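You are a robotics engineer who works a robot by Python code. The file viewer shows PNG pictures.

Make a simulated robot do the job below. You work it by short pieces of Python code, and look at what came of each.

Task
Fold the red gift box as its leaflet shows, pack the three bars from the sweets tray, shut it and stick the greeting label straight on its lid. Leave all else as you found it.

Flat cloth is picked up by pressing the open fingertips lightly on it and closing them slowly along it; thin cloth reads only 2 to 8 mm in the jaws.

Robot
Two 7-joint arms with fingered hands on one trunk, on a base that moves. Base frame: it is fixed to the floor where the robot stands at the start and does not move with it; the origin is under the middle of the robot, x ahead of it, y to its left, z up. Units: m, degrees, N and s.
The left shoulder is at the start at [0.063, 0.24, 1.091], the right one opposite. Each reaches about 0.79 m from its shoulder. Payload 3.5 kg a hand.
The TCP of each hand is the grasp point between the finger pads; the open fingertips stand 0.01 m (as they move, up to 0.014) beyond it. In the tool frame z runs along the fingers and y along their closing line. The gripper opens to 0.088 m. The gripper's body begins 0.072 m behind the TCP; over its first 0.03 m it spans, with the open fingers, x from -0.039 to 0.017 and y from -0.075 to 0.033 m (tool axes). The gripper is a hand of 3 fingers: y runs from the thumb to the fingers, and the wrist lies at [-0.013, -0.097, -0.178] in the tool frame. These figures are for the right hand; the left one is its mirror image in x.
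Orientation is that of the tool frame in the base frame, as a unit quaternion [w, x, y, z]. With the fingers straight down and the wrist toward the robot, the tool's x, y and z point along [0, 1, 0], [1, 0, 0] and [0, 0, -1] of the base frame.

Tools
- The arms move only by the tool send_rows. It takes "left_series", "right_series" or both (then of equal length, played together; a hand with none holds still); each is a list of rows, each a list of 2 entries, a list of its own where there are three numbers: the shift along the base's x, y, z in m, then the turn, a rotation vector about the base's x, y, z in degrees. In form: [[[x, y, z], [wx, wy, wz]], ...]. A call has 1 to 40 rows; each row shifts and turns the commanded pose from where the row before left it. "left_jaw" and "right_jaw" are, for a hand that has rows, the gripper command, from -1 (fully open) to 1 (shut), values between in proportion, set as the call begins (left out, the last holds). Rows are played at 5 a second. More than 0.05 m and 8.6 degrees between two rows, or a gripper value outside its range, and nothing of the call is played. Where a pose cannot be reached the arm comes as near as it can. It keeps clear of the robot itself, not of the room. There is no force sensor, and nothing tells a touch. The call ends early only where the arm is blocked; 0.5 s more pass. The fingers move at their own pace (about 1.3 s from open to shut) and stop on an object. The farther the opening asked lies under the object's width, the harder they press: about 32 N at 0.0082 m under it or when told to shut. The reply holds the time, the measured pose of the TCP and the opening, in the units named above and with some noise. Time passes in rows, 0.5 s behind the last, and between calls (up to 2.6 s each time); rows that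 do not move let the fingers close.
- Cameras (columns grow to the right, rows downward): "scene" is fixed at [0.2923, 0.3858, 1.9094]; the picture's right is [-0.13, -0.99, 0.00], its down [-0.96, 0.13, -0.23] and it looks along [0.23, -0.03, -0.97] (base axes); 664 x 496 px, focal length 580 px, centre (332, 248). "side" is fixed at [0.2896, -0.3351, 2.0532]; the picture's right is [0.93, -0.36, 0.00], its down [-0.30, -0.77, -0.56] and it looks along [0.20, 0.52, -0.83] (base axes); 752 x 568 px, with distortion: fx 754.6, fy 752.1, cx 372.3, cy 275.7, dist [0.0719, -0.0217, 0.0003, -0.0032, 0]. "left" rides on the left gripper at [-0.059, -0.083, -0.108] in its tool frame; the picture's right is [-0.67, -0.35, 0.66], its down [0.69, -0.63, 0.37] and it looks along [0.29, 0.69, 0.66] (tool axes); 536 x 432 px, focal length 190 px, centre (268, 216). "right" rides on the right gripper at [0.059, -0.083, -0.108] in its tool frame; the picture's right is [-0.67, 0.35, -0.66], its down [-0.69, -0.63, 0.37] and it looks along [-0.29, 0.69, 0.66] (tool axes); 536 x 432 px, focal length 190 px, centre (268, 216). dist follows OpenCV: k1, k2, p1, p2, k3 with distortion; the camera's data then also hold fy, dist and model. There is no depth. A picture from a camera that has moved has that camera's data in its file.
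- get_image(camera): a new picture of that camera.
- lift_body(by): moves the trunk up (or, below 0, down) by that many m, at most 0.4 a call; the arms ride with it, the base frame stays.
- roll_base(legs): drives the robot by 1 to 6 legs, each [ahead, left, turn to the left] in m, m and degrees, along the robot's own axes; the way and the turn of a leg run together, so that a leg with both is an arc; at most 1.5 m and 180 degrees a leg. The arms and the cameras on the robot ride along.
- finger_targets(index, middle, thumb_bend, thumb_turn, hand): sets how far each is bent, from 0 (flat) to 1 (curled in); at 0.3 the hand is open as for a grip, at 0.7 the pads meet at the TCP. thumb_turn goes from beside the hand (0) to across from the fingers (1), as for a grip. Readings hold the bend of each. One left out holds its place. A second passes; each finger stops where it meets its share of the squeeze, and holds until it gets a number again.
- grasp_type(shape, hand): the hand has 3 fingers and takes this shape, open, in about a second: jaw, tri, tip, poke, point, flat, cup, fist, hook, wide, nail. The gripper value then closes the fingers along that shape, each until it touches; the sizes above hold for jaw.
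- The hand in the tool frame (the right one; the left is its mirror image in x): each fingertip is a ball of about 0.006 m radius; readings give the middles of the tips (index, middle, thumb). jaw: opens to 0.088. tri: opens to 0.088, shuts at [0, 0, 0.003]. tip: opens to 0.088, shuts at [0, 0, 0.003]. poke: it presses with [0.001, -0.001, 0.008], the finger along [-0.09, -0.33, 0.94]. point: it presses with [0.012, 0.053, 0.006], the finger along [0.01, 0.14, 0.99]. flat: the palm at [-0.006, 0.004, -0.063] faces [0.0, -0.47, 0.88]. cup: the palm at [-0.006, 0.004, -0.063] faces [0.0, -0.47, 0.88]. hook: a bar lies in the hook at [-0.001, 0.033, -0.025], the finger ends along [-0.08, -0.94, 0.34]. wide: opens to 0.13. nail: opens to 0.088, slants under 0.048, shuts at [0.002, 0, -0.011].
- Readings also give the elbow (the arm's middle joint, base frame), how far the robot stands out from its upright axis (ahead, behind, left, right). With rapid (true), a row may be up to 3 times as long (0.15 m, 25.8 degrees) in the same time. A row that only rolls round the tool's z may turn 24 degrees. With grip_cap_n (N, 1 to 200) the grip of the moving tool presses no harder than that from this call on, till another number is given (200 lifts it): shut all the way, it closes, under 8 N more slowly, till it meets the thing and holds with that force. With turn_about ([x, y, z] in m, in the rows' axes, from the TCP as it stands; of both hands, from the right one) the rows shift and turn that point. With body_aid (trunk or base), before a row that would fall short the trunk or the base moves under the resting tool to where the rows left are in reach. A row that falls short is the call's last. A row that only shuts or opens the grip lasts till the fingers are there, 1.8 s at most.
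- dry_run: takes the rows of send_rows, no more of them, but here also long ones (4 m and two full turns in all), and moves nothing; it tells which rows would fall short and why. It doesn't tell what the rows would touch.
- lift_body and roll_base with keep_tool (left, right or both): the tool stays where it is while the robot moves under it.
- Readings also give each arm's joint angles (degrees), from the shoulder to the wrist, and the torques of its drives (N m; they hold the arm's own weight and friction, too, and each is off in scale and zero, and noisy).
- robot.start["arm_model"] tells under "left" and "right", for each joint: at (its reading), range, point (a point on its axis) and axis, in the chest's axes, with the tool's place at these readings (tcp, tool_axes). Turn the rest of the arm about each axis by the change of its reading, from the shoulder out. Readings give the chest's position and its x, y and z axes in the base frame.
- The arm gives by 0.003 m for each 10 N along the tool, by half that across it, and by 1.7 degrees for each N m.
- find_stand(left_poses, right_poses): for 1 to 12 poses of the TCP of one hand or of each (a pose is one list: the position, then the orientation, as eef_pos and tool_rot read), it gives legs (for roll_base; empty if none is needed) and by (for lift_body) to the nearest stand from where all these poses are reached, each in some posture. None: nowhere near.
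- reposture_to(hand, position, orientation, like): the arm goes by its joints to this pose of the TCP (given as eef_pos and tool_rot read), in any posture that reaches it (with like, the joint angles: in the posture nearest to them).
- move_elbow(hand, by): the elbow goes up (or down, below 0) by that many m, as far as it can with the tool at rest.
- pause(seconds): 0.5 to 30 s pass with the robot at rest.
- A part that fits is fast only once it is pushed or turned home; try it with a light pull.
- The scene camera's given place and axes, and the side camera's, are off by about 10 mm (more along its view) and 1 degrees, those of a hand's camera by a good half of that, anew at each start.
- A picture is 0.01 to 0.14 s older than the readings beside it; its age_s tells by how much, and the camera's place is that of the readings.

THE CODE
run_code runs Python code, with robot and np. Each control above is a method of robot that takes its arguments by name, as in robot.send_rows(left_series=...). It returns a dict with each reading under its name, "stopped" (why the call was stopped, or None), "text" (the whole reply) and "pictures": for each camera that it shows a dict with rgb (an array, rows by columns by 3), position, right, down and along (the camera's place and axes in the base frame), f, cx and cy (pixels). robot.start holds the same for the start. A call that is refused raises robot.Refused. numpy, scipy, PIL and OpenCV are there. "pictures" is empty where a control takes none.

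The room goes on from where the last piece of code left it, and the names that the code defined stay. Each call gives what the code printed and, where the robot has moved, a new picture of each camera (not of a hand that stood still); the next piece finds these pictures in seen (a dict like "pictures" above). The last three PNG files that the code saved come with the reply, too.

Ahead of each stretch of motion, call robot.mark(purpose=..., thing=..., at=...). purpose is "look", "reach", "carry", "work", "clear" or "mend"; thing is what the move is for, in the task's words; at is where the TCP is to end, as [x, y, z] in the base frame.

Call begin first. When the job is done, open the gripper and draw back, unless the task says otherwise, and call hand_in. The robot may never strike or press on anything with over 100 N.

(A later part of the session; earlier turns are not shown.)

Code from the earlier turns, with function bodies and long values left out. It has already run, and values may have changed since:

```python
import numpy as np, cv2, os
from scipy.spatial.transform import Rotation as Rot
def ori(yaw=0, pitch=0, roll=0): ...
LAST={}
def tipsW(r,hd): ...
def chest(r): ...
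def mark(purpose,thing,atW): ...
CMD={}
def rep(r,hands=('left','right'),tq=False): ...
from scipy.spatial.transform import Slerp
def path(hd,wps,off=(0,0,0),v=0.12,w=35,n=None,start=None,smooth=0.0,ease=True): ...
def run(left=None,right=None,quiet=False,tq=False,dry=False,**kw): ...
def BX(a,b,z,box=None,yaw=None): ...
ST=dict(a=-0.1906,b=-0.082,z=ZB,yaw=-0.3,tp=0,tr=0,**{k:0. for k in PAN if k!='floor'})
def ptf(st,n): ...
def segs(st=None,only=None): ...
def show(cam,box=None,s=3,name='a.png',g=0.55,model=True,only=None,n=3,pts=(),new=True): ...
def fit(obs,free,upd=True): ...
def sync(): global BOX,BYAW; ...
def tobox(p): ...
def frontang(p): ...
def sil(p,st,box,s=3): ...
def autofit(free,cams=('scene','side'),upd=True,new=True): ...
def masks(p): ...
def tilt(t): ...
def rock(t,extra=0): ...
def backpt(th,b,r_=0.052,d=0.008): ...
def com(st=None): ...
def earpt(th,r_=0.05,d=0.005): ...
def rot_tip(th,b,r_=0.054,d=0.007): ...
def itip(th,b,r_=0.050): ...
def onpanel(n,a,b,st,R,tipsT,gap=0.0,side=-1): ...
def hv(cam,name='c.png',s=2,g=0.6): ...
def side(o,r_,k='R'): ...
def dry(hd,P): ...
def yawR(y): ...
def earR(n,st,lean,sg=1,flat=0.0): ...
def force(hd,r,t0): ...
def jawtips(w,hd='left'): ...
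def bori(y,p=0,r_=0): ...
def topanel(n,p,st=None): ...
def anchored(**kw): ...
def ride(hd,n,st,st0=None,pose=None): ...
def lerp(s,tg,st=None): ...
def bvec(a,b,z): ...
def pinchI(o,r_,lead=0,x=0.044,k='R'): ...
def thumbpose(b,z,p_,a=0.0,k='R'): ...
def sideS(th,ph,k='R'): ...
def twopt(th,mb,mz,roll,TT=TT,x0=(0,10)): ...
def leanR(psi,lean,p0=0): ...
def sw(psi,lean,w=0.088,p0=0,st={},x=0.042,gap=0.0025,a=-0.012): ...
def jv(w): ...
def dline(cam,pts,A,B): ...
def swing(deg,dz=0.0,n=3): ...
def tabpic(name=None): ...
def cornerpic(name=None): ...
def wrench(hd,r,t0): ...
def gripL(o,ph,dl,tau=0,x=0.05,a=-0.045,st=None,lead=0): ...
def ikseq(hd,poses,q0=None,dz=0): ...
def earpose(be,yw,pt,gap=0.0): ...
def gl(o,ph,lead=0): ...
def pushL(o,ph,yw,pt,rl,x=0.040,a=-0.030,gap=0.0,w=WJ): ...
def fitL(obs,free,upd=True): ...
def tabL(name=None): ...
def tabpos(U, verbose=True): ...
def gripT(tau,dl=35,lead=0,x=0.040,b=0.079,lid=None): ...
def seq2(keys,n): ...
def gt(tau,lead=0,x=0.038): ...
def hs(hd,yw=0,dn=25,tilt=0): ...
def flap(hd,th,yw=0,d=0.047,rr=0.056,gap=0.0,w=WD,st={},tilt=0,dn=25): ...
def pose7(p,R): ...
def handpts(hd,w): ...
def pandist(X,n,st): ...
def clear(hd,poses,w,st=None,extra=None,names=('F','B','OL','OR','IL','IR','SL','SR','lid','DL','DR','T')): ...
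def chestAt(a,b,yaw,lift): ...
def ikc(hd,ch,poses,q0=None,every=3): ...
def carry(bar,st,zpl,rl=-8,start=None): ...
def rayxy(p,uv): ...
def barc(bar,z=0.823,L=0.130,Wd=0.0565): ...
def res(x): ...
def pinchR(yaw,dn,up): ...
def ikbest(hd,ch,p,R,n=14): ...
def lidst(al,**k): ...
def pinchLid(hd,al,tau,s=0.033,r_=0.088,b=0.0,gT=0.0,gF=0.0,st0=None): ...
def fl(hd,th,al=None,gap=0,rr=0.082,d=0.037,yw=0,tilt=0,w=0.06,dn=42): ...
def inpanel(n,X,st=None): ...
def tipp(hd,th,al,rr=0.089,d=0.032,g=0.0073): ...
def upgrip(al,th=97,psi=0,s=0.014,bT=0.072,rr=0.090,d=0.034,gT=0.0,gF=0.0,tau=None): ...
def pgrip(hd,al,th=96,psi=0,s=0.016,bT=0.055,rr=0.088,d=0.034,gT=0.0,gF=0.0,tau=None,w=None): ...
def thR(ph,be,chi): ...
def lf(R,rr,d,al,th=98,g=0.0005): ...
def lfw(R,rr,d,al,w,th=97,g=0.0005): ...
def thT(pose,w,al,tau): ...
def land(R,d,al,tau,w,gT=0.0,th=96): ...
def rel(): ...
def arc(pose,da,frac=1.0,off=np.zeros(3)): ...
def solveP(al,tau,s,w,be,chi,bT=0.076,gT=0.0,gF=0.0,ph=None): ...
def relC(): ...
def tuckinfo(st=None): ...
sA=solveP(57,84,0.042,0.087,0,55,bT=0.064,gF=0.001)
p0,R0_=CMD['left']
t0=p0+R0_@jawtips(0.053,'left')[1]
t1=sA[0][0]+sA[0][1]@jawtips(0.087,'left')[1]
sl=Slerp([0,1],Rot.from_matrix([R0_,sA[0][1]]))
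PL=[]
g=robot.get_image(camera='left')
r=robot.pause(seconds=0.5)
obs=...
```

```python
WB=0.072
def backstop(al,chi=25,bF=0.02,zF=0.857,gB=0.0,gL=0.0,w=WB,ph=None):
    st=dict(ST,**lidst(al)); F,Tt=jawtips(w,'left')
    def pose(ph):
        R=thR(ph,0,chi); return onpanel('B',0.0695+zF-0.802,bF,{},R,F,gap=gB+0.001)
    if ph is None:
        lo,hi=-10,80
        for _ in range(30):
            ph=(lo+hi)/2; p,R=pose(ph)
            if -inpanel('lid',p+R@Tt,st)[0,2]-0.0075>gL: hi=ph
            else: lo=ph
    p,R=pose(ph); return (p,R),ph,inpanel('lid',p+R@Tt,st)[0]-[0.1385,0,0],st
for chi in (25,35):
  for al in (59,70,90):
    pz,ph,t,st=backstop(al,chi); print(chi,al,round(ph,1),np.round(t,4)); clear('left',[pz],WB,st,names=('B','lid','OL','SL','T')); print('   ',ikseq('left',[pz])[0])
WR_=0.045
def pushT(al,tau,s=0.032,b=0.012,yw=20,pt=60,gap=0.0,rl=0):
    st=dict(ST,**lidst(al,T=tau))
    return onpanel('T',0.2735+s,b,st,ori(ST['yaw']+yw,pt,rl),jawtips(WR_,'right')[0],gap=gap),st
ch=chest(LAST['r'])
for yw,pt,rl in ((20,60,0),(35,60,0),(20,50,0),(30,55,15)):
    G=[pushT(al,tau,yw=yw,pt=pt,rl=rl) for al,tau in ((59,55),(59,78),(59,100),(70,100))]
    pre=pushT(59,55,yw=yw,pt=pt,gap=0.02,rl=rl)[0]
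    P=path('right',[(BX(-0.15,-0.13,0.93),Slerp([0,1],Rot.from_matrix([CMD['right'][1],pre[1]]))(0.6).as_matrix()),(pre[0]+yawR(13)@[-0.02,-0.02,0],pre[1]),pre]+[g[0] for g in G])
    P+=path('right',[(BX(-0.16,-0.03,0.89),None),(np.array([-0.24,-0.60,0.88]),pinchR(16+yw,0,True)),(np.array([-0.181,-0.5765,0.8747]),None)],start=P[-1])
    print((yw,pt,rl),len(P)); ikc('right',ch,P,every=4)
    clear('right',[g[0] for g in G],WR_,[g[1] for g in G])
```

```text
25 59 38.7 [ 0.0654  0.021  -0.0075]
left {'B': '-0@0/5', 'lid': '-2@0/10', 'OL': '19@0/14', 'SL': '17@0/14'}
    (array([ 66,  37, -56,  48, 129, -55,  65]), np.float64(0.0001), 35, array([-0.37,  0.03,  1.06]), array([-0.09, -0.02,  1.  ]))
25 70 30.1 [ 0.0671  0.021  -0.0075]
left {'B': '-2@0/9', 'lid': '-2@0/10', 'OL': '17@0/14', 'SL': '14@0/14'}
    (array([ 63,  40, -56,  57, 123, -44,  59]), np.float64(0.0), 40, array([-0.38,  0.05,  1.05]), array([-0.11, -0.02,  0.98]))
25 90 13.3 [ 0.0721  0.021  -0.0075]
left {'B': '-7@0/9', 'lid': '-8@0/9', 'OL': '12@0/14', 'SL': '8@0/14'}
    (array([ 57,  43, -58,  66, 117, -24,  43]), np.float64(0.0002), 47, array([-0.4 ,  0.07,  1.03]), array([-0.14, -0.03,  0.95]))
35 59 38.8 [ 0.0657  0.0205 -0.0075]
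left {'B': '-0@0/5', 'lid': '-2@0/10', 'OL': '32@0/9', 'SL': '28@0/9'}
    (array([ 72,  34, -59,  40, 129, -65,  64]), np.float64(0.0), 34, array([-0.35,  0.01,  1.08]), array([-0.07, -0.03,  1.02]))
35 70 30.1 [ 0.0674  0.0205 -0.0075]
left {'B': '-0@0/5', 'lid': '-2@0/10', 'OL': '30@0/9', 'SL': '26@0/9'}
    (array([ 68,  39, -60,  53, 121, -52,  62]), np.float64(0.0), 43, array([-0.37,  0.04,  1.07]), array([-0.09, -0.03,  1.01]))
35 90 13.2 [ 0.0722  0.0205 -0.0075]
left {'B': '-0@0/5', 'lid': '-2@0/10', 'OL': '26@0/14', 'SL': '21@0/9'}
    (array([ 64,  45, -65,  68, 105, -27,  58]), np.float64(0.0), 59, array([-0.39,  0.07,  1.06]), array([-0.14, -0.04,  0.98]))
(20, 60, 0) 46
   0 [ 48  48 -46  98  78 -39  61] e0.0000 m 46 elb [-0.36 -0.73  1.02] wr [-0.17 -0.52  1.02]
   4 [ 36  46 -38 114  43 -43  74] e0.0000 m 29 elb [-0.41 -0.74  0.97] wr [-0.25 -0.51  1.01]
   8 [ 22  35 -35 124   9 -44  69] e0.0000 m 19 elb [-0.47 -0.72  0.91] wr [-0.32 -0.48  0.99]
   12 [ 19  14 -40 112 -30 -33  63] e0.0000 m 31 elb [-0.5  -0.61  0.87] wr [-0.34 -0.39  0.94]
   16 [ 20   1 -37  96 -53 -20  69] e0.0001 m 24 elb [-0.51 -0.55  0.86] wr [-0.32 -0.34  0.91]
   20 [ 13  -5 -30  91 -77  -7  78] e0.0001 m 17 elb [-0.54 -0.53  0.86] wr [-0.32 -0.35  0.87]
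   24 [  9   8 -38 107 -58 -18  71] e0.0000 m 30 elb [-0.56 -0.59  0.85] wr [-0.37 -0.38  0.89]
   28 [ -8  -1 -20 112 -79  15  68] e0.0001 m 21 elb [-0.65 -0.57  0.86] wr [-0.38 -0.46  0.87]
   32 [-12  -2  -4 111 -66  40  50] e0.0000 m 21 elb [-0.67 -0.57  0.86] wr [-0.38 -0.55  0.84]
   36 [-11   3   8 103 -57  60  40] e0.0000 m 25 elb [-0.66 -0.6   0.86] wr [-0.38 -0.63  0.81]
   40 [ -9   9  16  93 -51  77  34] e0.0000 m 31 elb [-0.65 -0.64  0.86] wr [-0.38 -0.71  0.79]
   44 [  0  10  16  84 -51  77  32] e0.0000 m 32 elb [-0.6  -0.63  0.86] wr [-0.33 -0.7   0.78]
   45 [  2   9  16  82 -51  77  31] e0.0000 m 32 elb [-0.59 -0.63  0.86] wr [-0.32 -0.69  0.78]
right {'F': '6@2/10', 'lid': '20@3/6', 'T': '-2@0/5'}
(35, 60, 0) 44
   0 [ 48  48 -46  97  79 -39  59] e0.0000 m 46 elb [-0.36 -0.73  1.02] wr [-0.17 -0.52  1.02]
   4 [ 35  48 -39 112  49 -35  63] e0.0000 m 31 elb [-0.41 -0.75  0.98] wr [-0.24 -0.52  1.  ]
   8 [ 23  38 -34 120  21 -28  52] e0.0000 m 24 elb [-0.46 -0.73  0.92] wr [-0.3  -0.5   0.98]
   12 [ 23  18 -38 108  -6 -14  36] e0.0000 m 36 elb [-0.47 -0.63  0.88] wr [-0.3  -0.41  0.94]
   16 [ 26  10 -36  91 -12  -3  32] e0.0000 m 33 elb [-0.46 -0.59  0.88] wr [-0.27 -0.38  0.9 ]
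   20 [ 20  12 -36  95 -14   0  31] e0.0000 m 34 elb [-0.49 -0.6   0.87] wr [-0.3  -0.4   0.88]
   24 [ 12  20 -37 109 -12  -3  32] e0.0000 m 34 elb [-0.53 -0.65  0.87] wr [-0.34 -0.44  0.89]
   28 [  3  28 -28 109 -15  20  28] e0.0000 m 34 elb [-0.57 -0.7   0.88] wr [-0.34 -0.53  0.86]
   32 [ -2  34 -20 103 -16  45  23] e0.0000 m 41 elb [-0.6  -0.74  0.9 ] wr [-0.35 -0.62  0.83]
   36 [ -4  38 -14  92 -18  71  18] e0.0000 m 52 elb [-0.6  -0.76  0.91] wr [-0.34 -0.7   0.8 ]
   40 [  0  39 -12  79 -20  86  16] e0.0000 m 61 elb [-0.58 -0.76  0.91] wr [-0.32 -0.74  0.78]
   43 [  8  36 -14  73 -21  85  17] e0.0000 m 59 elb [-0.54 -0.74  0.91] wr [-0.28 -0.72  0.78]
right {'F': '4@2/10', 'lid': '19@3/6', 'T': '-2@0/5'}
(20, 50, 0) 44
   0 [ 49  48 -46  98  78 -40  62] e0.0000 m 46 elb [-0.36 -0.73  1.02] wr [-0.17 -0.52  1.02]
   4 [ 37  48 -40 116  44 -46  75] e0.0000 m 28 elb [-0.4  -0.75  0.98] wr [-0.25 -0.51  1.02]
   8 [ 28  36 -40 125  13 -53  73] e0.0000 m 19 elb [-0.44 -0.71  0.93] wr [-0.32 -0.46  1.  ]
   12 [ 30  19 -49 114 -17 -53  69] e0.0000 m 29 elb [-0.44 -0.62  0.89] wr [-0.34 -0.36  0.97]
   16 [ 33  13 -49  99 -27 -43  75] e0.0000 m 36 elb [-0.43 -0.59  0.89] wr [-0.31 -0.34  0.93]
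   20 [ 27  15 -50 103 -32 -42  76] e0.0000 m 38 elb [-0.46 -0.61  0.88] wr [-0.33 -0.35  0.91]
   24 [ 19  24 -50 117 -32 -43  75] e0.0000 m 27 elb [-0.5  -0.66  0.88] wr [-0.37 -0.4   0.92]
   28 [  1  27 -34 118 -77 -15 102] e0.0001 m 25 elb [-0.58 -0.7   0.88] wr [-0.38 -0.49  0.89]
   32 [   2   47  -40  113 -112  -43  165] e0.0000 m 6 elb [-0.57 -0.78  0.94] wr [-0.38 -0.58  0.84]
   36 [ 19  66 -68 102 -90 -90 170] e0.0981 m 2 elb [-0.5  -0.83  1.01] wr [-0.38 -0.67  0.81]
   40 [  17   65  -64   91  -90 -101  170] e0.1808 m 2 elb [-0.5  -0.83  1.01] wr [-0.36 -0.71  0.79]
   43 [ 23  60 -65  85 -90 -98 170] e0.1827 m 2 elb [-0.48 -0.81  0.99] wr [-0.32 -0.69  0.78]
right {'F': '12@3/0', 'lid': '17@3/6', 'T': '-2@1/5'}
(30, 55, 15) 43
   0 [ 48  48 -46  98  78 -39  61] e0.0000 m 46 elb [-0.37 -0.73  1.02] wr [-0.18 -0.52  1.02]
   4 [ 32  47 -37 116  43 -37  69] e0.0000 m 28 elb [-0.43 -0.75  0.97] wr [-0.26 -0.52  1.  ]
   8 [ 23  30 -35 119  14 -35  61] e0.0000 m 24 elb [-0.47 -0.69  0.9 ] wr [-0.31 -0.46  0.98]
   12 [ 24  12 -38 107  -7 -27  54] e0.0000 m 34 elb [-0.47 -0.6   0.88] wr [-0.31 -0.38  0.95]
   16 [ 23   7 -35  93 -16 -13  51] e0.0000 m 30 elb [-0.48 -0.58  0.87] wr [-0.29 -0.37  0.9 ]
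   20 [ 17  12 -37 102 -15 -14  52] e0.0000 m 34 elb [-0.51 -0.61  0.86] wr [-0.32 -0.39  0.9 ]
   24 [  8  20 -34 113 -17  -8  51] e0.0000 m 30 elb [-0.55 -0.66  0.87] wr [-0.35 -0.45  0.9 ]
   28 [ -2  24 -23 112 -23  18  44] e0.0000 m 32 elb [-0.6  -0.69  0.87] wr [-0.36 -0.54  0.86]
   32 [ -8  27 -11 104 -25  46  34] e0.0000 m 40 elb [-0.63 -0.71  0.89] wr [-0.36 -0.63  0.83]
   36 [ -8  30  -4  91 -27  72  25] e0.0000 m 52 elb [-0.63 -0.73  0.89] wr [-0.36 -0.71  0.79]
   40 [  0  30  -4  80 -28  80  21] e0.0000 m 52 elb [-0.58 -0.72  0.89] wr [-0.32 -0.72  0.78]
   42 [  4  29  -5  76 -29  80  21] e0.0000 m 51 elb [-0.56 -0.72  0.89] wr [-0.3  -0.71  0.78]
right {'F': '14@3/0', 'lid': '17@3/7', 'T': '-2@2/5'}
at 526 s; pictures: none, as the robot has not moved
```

```python
def pushT(al,tau,s=0.032,b=0.012,yw=32,pt=55,gap=0.0,rl=10):
    st=dict(ST,**lidst(al,T=tau))
    return onpanel('T',0.2735+s,b,st,ori(ST['yaw']+yw,pt,rl),jawtips(WR_,'right')[0],gap=gap),st
Fm=np.mean(jawtips(WB,'left')[0],0)
fpos=tobox(CMD['left'][0]+CMD['left'][1]@Fm); print(fpos)
bs=backstop(59,32,gB=0.001)[0]; fb=tobox(bs[0]+bs[1]@Fm); print(fb)
wl=[(BX(fpos[0]+0.004,0.06,0.933),thR(30,0,48)),(BX(0.058,0.04,0.925),thR(42,0,36)),(BX(0.090,0.022,0.89),thR(46,0,32)),(BX(fb[0]+0.006,fb[1],0.862),thR(45,0,32)),(BX(*fb),bs[1])]
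PL=path('left',wl,off=Fm,v=0.07,w=32,smooth=0.15)
for al in (50,61): clear('left',PL[2:-3],WB,dict(ST,**lidst(al,T=55)),names=('B','lid','T','SL'))
for x in ikseq('left',PL)[::3]: print('  ',x)
pre=pushT(57,54,gap=0.02)[0]; pre=(pre[0]+yawR(13)@[-0.025,-0.015,0],pre[1]); print(tobox(pre[0]))
sl=Slerp([0,1],Rot.from_matrix([CMD['right'][1],pre[1]]))
PR=path('right',[(BX(-0.12,-0.155,0.925),sl(0.25).as_matrix()),(BX(-0.165,-0.10,0.94),sl(0.65).as_matrix()),pre],v=0.1,w=32,smooth=0.25)
def dispclear(hd,P,w):
    H,rad=handpts(hd,w); best=(9,0,0)
    for i,(p,R) in enumerate(P):
        X=p+H@R.T; d=np.linalg.norm(X-np.clip(X,[-0.2,-0.635,0.7],[-0.03,-0.47,0.876]),axis=1)-rad
        if d.min()<best[0]: best=(d.min(),i,d.argmin())
    return np.round(best,3)
clear('right',PR,WR_,dict(ST,**lidst(57,T=54))); print(dispclear('right',PR,WR_),len(PL),len(PR))
for x in ikseq('right',PR)[::3]: print('  ',x)
```

```text
[0.00454064 0.0694939  0.91510059]
[0.08487087 0.02       0.85638129]
left {'B': '5@14/5', 'lid': '-7@1/0', 'T': '-8@1/10', 'SL': '38@14/9'}
left {'B': '5@14/5', 'lid': '-1@0/5', 'T': '6@0/10', 'SL': '38@14/9'}
   (array([ 60,  62, -60, 106,  63, -50, 102]), np.float64(0.0), 38, array([-0.44,  0.14,  1.1 ]), array([-0.23, -0.06,  1.06]))
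   (array([ 67,  62, -62,  98,  87, -52,  93]), np.float64(0.0), 45, array([-0.42,  0.13,  1.12]), array([-0.2 , -0.05,  1.09]))
   (array([ 72,  58, -62,  84, 114, -63,  85]), np.float64(0.0), 49, array([-0.4 ,  0.11,  1.13]), array([-0.15, -0.03,  1.11]))
   (array([ 73,  50, -60,  67, 126, -68,  81]), np.float64(0.0), 38, array([-0.38,  0.08,  1.11]), array([-0.11, -0.02,  1.1 ]))
   (array([ 75,  40, -58,  48, 133, -72,  76]), np.float64(0.0), 31, array([-0.35,  0.03,  1.1 ]), array([-0.07, -0.01,  1.07]))
   (array([ 77,  30, -56,  28, 136, -76,  67]), np.float64(0.0001), 25, array([-0.33, -0.02,  1.09]), array([-0.05, -0.02,  1.04]))
   (array([ 73,  32, -57,  35, 132, -68,  64]), np.float64(0.0002), 31, array([-0.34, -0.  ,  1.08]), array([-0.06, -0.02,  1.02]))
[-0.12531213 -0.00808469  0.93999863]
right {'OR': '40@0/5', 'SR': '40@0/5', 'DR': '30@0/0', 'T': '27@14/5'}
[ 0.072  0.    16.   ] 20 15
   (array([ 48,  49, -46,  98,  80, -39,  59]), np.float64(0.0), 46, array([-0.37, -0.74,  1.02]), array([-0.17, -0.52,  1.02]))
   (array([ 39,  52, -40, 111,  61, -37,  66]), np.float64(0.0), 32, array([-0.4 , -0.76,  1.  ]), array([-0.23, -0.53,  1.02]))
   (array([ 27,  44, -35, 123,  34, -40,  67]), np.float64(0.0), 21, array([-0.44, -0.75,  0.95]), array([-0.29, -0.51,  1.01]))
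   (array([ 24,  32, -37, 123,  15, -38,  61]), np.float64(0.0), 21, array([-0.46, -0.7 ,  0.91]), array([-0.32, -0.46,  0.99]))
   (array([ 24,  22, -39, 116,   1, -32,  55]), np.float64(0.0), 28, array([-0.46, -0.65,  0.89]), array([-0.32, -0.42,  0.97]))
at 526 s; pictures: none, as the robot has not moved
```

```python
bs=backstop(59,27,bF=0.024,gB=0.001)[0]; fb=tobox(bs[0]+bs[1]@Fm)
wl=[(BX(fpos[0]+0.004,0.06,0.935),thR(30,0,46)),(BX(0.058,0.04,0.928),thR(40,0,32)),(BX(0.089,0.026,0.892),thR(43,0,27)),(BX(fb[0]+0.005,fb[1],0.863),thR(42,0,27)),(BX(*fb),bs[1])]
PL=path('left',wl,off=Fm,v=0.075,w=34,smooth=0.15)
print(min(x[0][3] for x in ikseq('left',PL)))
mark('mend','tuck of the lid',pre[0])
r=run(left=PL,right=PR,left_jaw=jv(WB),right_jaw=jv(WR_))
ST.update(lidst(59,T=54))
show('left',(130,60,500,400),2.8,'a.png',n=2); show('right',(0,60,400,400),2.6,'b.png',n=2); show('side',(240,200,480,420),4,'c.png',n=2)
```

```text
41
L t530.7 p[-0.0184 -0.1696  0.8861] ypr[ 63.9 -60.5 -44.4] w0.0728 err[-0.7 -1.7  1.2] 0.2deg
   q [ 66  37 -53  50 125 -58  68] elb [-0.37  0.03  1.06] bend [0.38, 0.38, 0.37, 0.97] tips [[0.0155, -0.1667, 0.8625], [0.0077, -0.1623, 0.8524], [-0.0501, -0.1813, 0.9144]]
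R t530.7 p[-0.1857 -0.242   0.941 ] ypr[45.  54.8 10.1] w0.0447 err[-1.  -0.6  1. ] 0.2deg
   q [ 24  18 -40 113  -5 -29  53] elb [-0.47 -0.63  0.88] bend [0.5, 0.49, 0.5, 1.0] tips [[-0.1737, -0.2278, 0.9627], [-0.1635, -0.2369, 0.961], [-0.1991, -0.2486, 0.9154]]
at 531 s; pictures: scene, right, left, side, a.png, b.png, c.png
```

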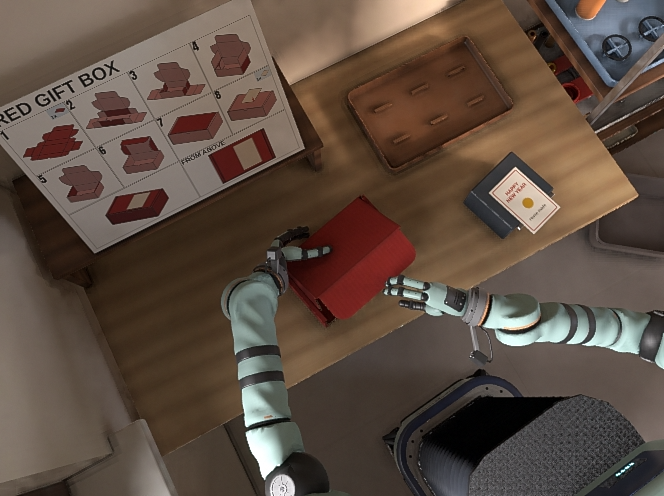

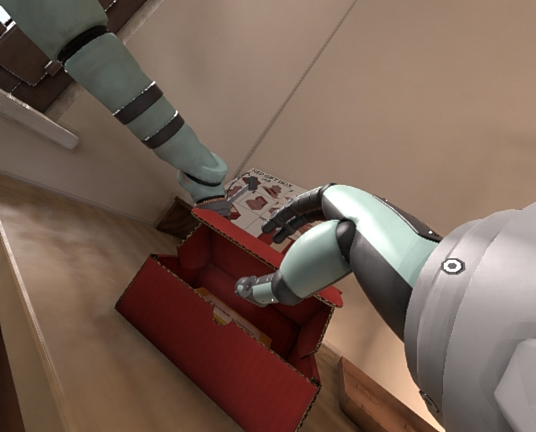

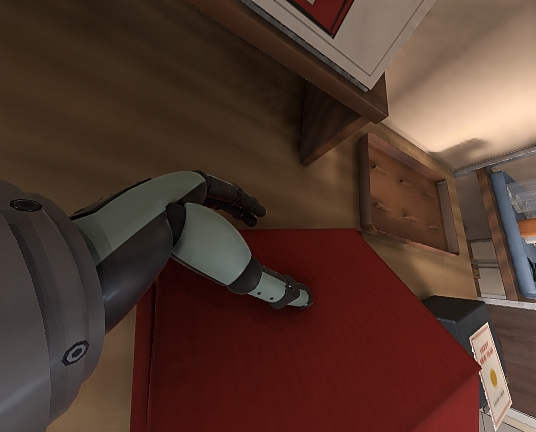

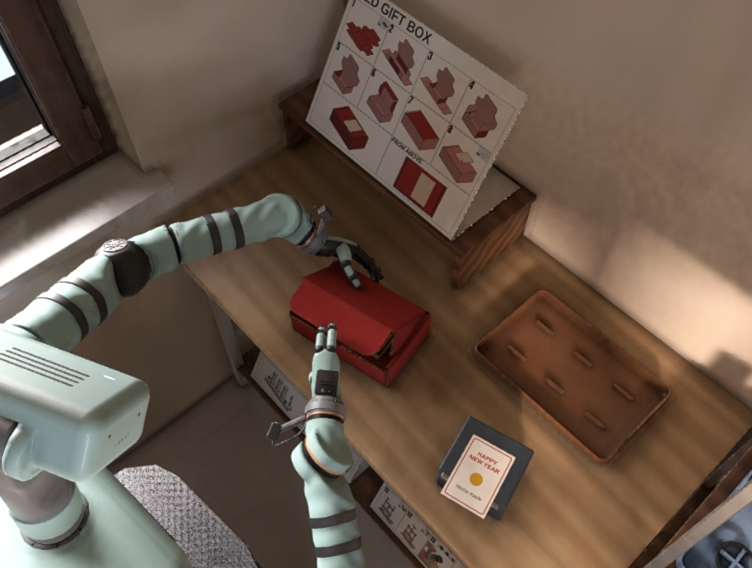

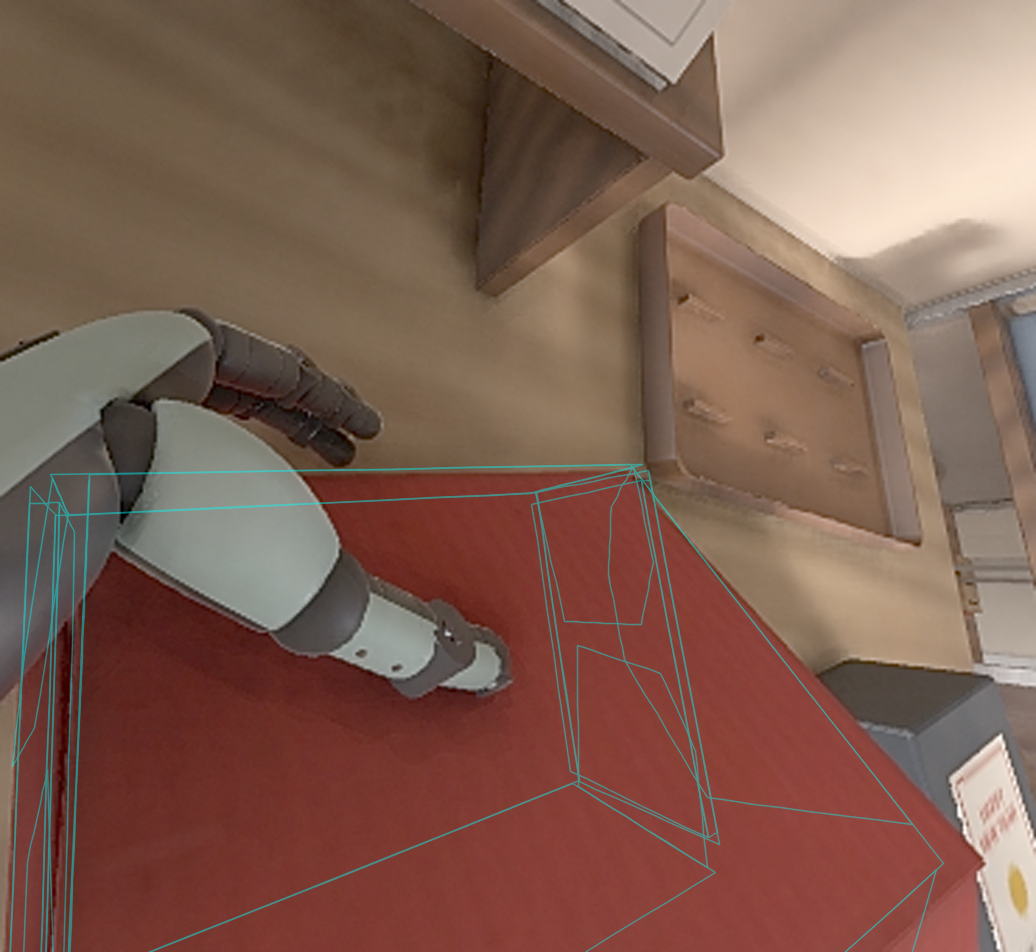

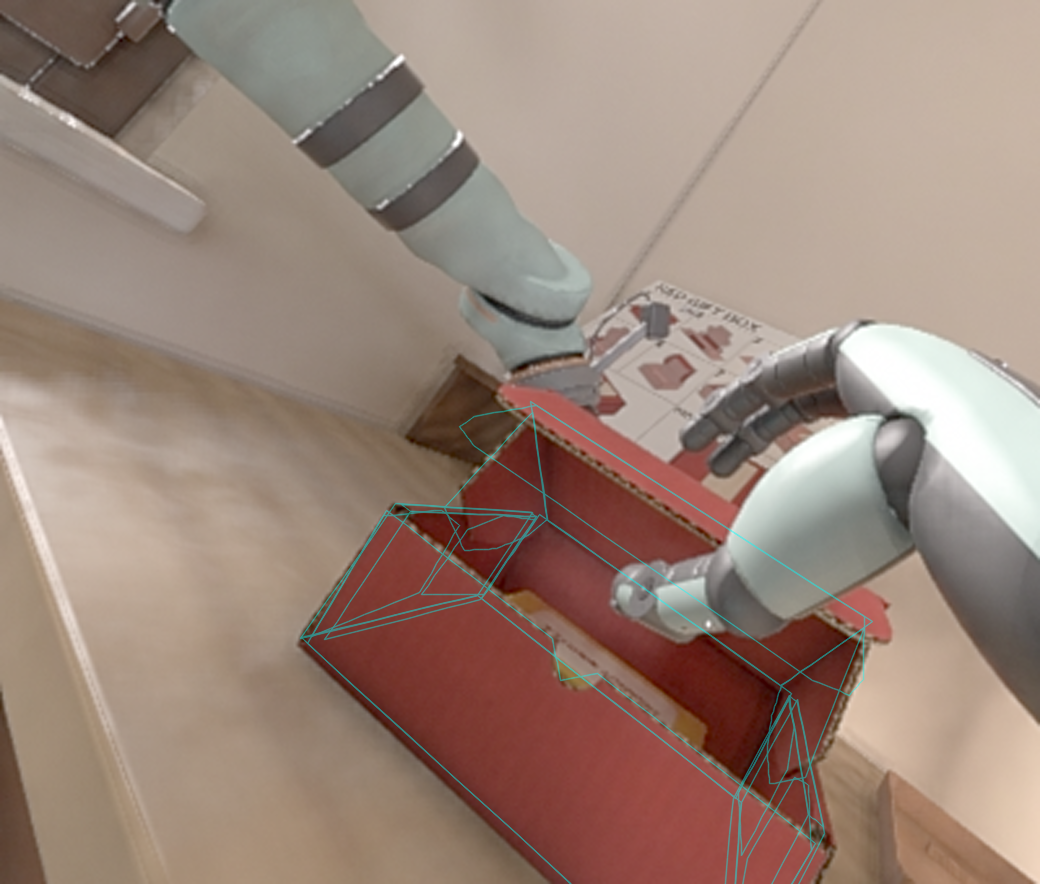

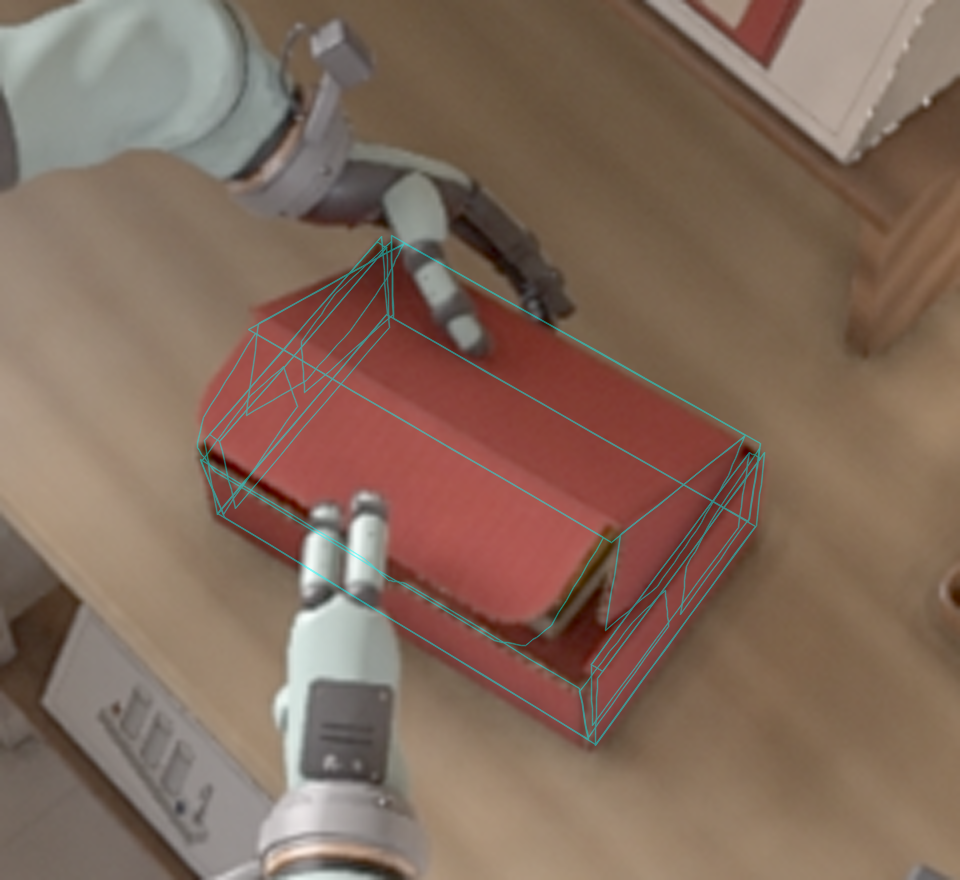

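```python
obs=[('left',(984,864),'lid',0.2735,-0.097),('left',(645,473),'B',0.1385,-0.103),
('right',(392,513),'F',-0.137,0.105),('right',(833,850),'F',-0.137,-0.105),('right',(565,687),'F',-0.126,0),('right',(299,642),'floor',-0.0705,0.110),('right',(503,402),'T',0.335,0.075),('right',(878,642),'T',0.335,-0.075),
('side',(617,525),'lid',0.2735,-0.097),('side',(251,308),'lid',0.2735,0.097),('side',(757,450),'B',0.1385,-0.105),('side',(203,462),'F',-0.137,0.105),('side',(586,697),'F',-0.137,-0.105),('side',(500,620),'T',0.335,-0.072)]
fitL(obs,['a','b','yaw','lid','T','F']); tuckinfo()
def relD():
    r=LAST['r']; tp=tipsW(r,'left'); tr=tipsW(r,'right')
    print('L fingers in B',np.round(inpanel('B',tp[:2])-[0.0695,0,0],4).tolist(),'L thumb in lid',np.round(inpanel('lid',tp[2])-[0.1385,0,0],4),'R in T',np.round(inpanel('T',tr)-[0.2735,0,0],4).tolist())
relD()
show('right',(0,60,400,400),2.6,'b.png',new=False); show('side',(240,200,480,420),4,'c.png',new=False)
```

```text
{'a': -0.0674, 'b': -0.2105, 'yaw': 13.7125, 'lid': 58.0479, 'T': 43.4463, 'F': 85.0622} [ 0.8 -0.5  0.5 -0.7 -0.1  0.9 -1.3  0.8  1.7  0.8 -1.9  1.8  2.6  0.7
 -6.3 -3.3  1.5  3.   0.8  4.8  1.6  0.3  0.8  1.3  0.9 -0.8 -1.4  1.3]
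alpha 55.5 tau 43.4 tip [-0.0999  0.      0.9402] rad 0.1858 Ftop [-0.0753 -0.      0.8692] rad 0.1478
L fingers in B [[0.0613, 0.0229, -0.0188], [0.051, 0.029, -0.0127]] L thumb in lid [[ 0.0648  0.0243 -0.0083]] R in T [[0.0653, 0.0084, -0.0259], [0.0579, -0.0028, -0.0231], [0.1019, -0.0058, 0.0161]]
at 531 s; pictures: b.png, c.png
```

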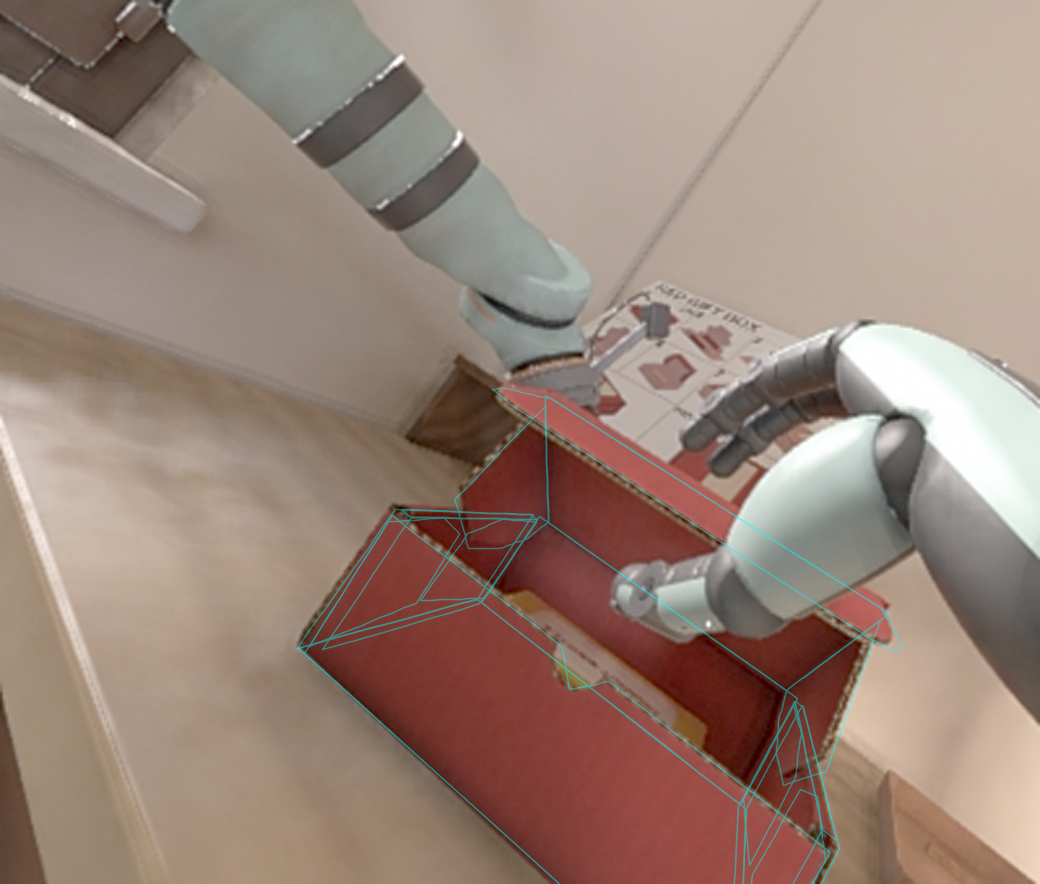

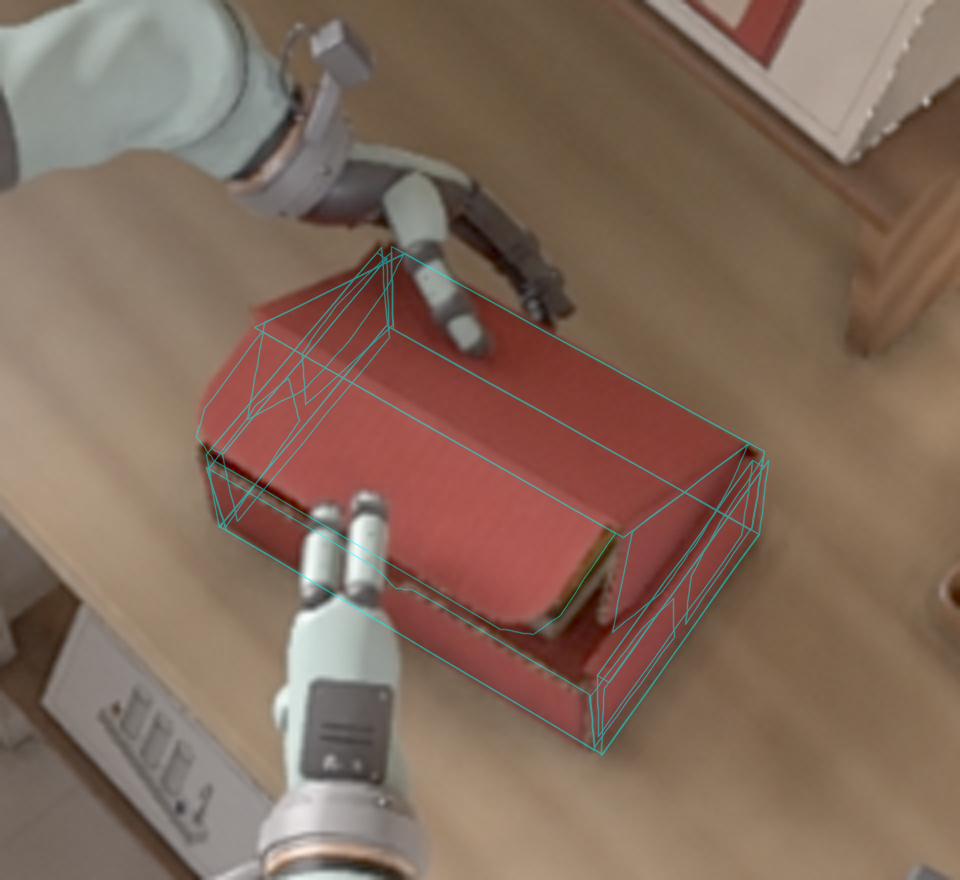

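```python
ST.update(a=-0.0668,b=-0.2075,yaw=13.5); sync()
bs=backstop(59,27,bF=0.024,gB=-0.0015)[0]; print(np.round(tobox(bs[0])-tobox(CMD['left'][0]),4))
seq=[(55,48,0.006),(55.5,54,0),(56,63,0),(57,73,0),(57.5,83,0),(58,92,0),(58.5,99,0),(59,103,0)]
G=[pushT(al,tau,gap=g,s=0.033,b=0.018) for al,tau,g in seq]
PR=path('right',[G[0][0]],v=0.08,n=4)+[g[0] for g in G[1:]]
PL=path('left',[bs],n=5)
clear('right',[g[0] for g in G],WR_,[g[1] for g in G])
for x in ikseq('right',PR)[::3]: print('  ',x)
mark('work','tuck of the lid',PR[-1][0])
r=run(left=PL,right=PR)
ST.update(lidst(59,T=100)); relD()
show('left',(130,60,500,432),2.6,'a.png',n=2); show('right',(60,100,400,432),3,'b.png',n=2); show('side',(260,220,460,420),5,'c.png',n=2)
```

```text
[-0.005  -0.0013  0.0005]
right {'F': '14@7/10', 'lid': '20@7/6', 'T': '-2@5/5'}
   (array([ 26,  17, -40, 110,  -6, -27,  53]), np.float64(0.0), 33, array([-0.46, -0.62,  0.88]), array([-0.31, -0.39,  0.96]))
   (array([ 29,  14, -40, 104,  -6, -25,  52]), np.float64(0.0001), 36, array([-0.45, -0.6 ,  0.89]), array([-0.29, -0.37,  0.96]))
   (array([ 27,  12, -39, 100, -10, -20,  51]), np.float64(0.0), 35, array([-0.46, -0.6 ,  0.88]), array([-0.29, -0.37,  0.93]))
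   (array([ 27,  11, -38,  96, -13, -15,  51]), np.float64(0.0001), 34, array([-0.46, -0.59,  0.88]), array([-0.28, -0.37,  0.91]))
L t533.4 p[-0.0217 -0.1714  0.886 ] ypr[ 64.5 -60.9 -43.7] w0.0726 err[ 0.4 -1.1  0.5] 0.2deg
   q [ 66  39 -56  52 126 -56  68] elb [-0.37  0.04  1.06] bend [0.38, 0.35, 0.38, 0.99] tips [[0.0118, -0.1684, 0.862], [0.0053, -0.1631, 0.8516], [-0.0546, -0.1813, 0.9121]]
R t533.4 p[-0.1534 -0.2164  0.8951] ypr[45.8 55.3  9.6] w0.0439 err[-2.7 -2.   3.5] 0.6deg
   q [ 26  12 -38  97 -12 -15  49] elb [-0.46 -0.59  0.88] bend [0.5, 0.52, 0.49, 1.0] tips [[-0.1419, -0.2021, 0.9169], [-0.1325, -0.213, 0.9128], [-0.1664, -0.2232, 0.8694]]
L fingers in B [[0.0606, 0.0197, -0.0134], [0.0501, 0.0263, -0.0088]] L thumb in lid [[ 0.0679  0.0226 -0.0072]] R in T [[0.0322, 0.0228, -0.0182], [0.0337, 0.01, -0.0106], [0.0869, 0.0079, -0.028]]
at 533 s; pictures: scene, right, left, side, a.png, b.png, c.png
```

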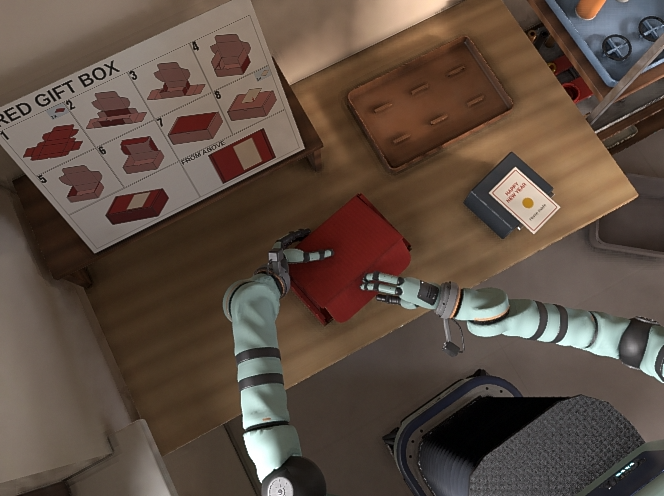

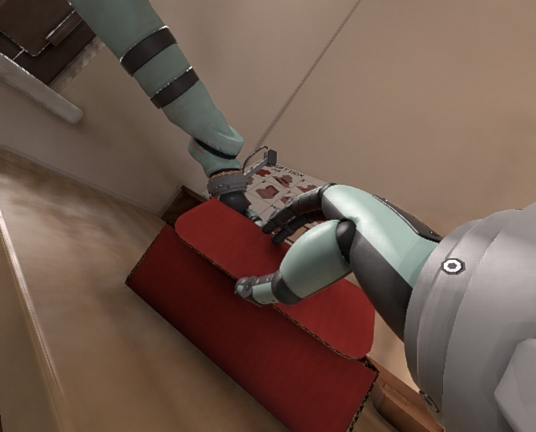

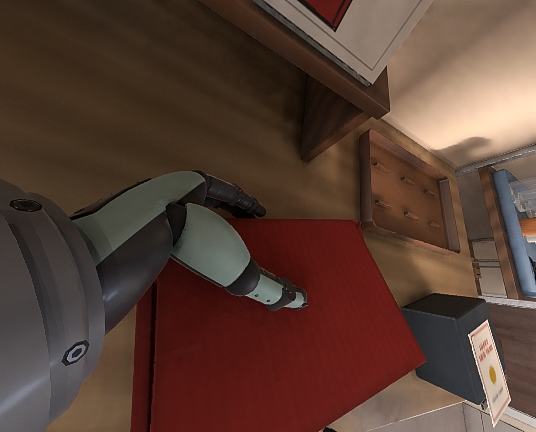

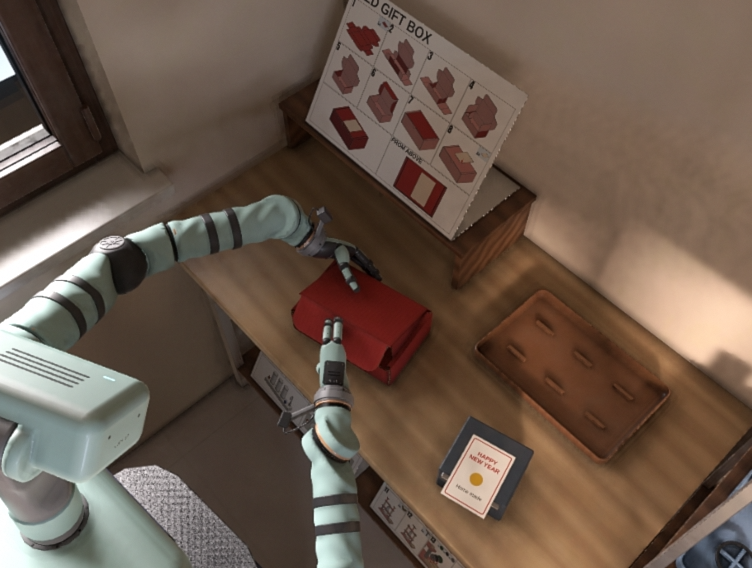

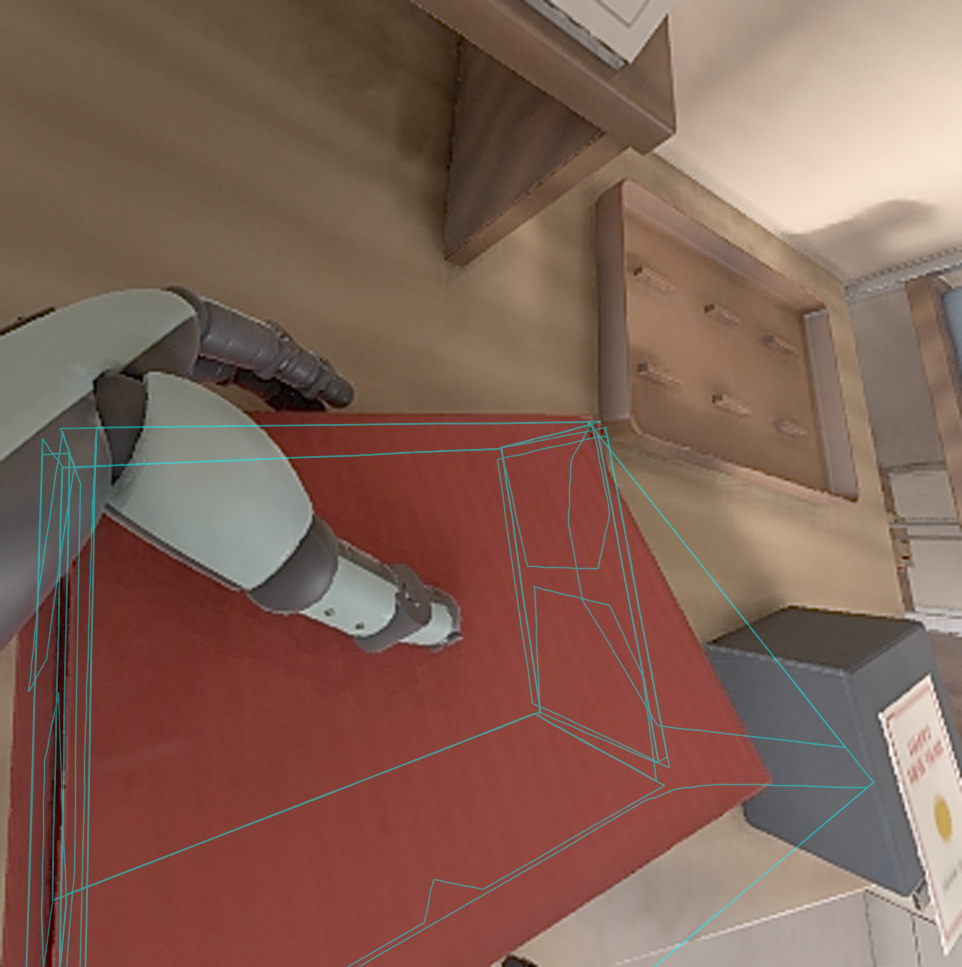

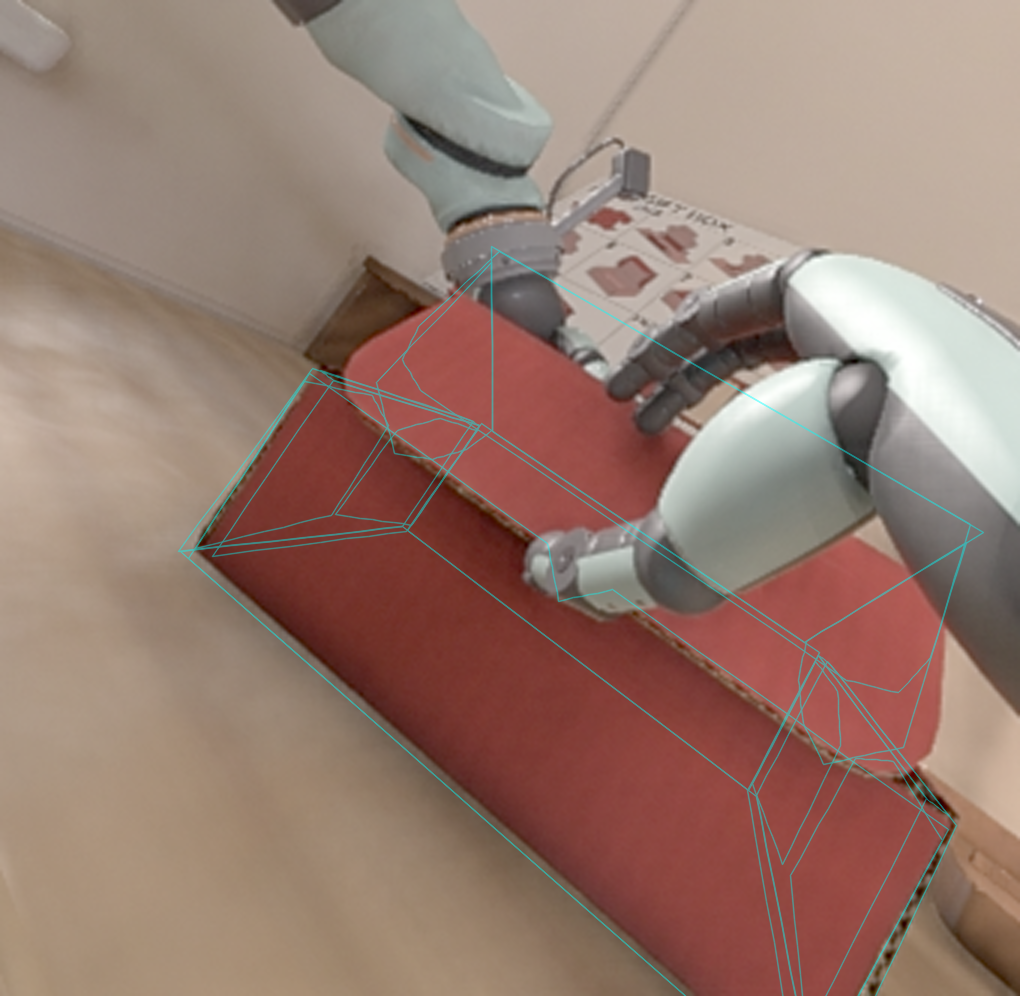

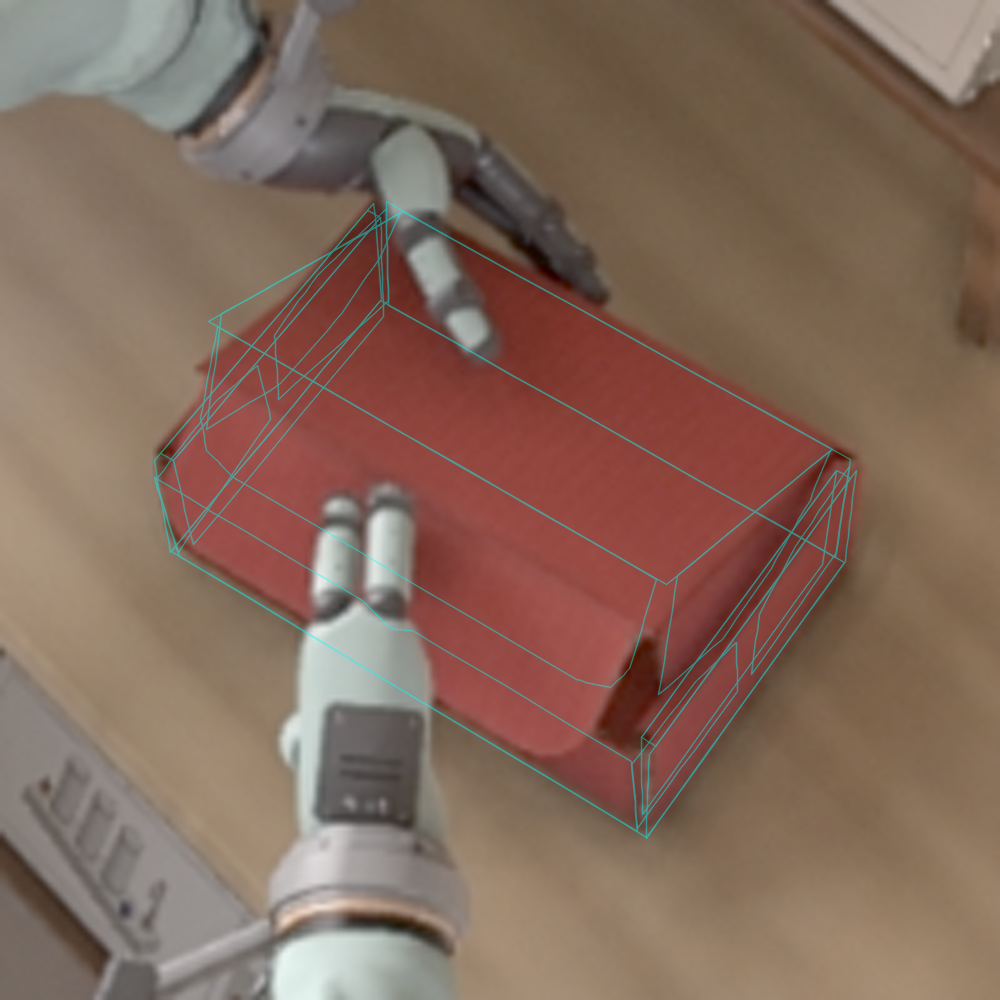

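```python
obs=[('left',(772,782),'lid',0.2735,-0.097),('left',(592,417),'B',0.1385,-0.103),
('right',(308,377),'F',-0.137,0.105),('right',(958,822),'F',-0.137,-0.105),('right',(197,547),'floor',-0.0705,0.110),('right',(362,414),'T',0.335,0.072),('right',(865,778),'T',0.335,-0.072),('right',(461,293),'lid',0.2735,0.095),
('side',(655,637),'lid',0.2735,-0.097),('side',(194,370),'lid',0.2735,0.097),('side',(858,458),'B',0.1385,-0.105),('side',(530,752),'T',0.335,-0.072)]
ST.update(lidst(70,T=58))
fitL(obs,['a','b','yaw','lid','T']); tuckinfo(); relD()
show('right',(60,100,400,432),3,'b.png',new=False); show('side',(260,220,460,420),5,'c.png',new=False)
```

```text
{'a': -0.0638, 'b': -0.2093, 'yaw': 13.6096, 'lid': 73.3574, 'T': 63.0159} [ 2.5 -2.4  2.9 -0.5  3.8  0.4 -1.4  2.6 -3.4  2.1 -1.3 -0.3 -2.1 -2.2
 -2.9  1.2  0.2  1.2  1.9  2.1  0.2 -0.3 -1.   1.4]
alpha 70.9 tau 63.0 tip [-0.1011 -0.      0.8744] rad 0.1736 Ftop [-0.0753  0.      0.8692] rad 0.1478
L fingers in B [[0.0605, 0.022, -0.0109], [0.0499, 0.0286, -0.0064]] L thumb in lid [[ 0.0673  0.0251 -0.0202]] R in T [[0.0126, 0.0254, -0.0145], [0.0107, 0.0126, -0.007], [0.0663, 0.0106, -0.0002]]
at 533 s; pictures: b.png, c.png
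```

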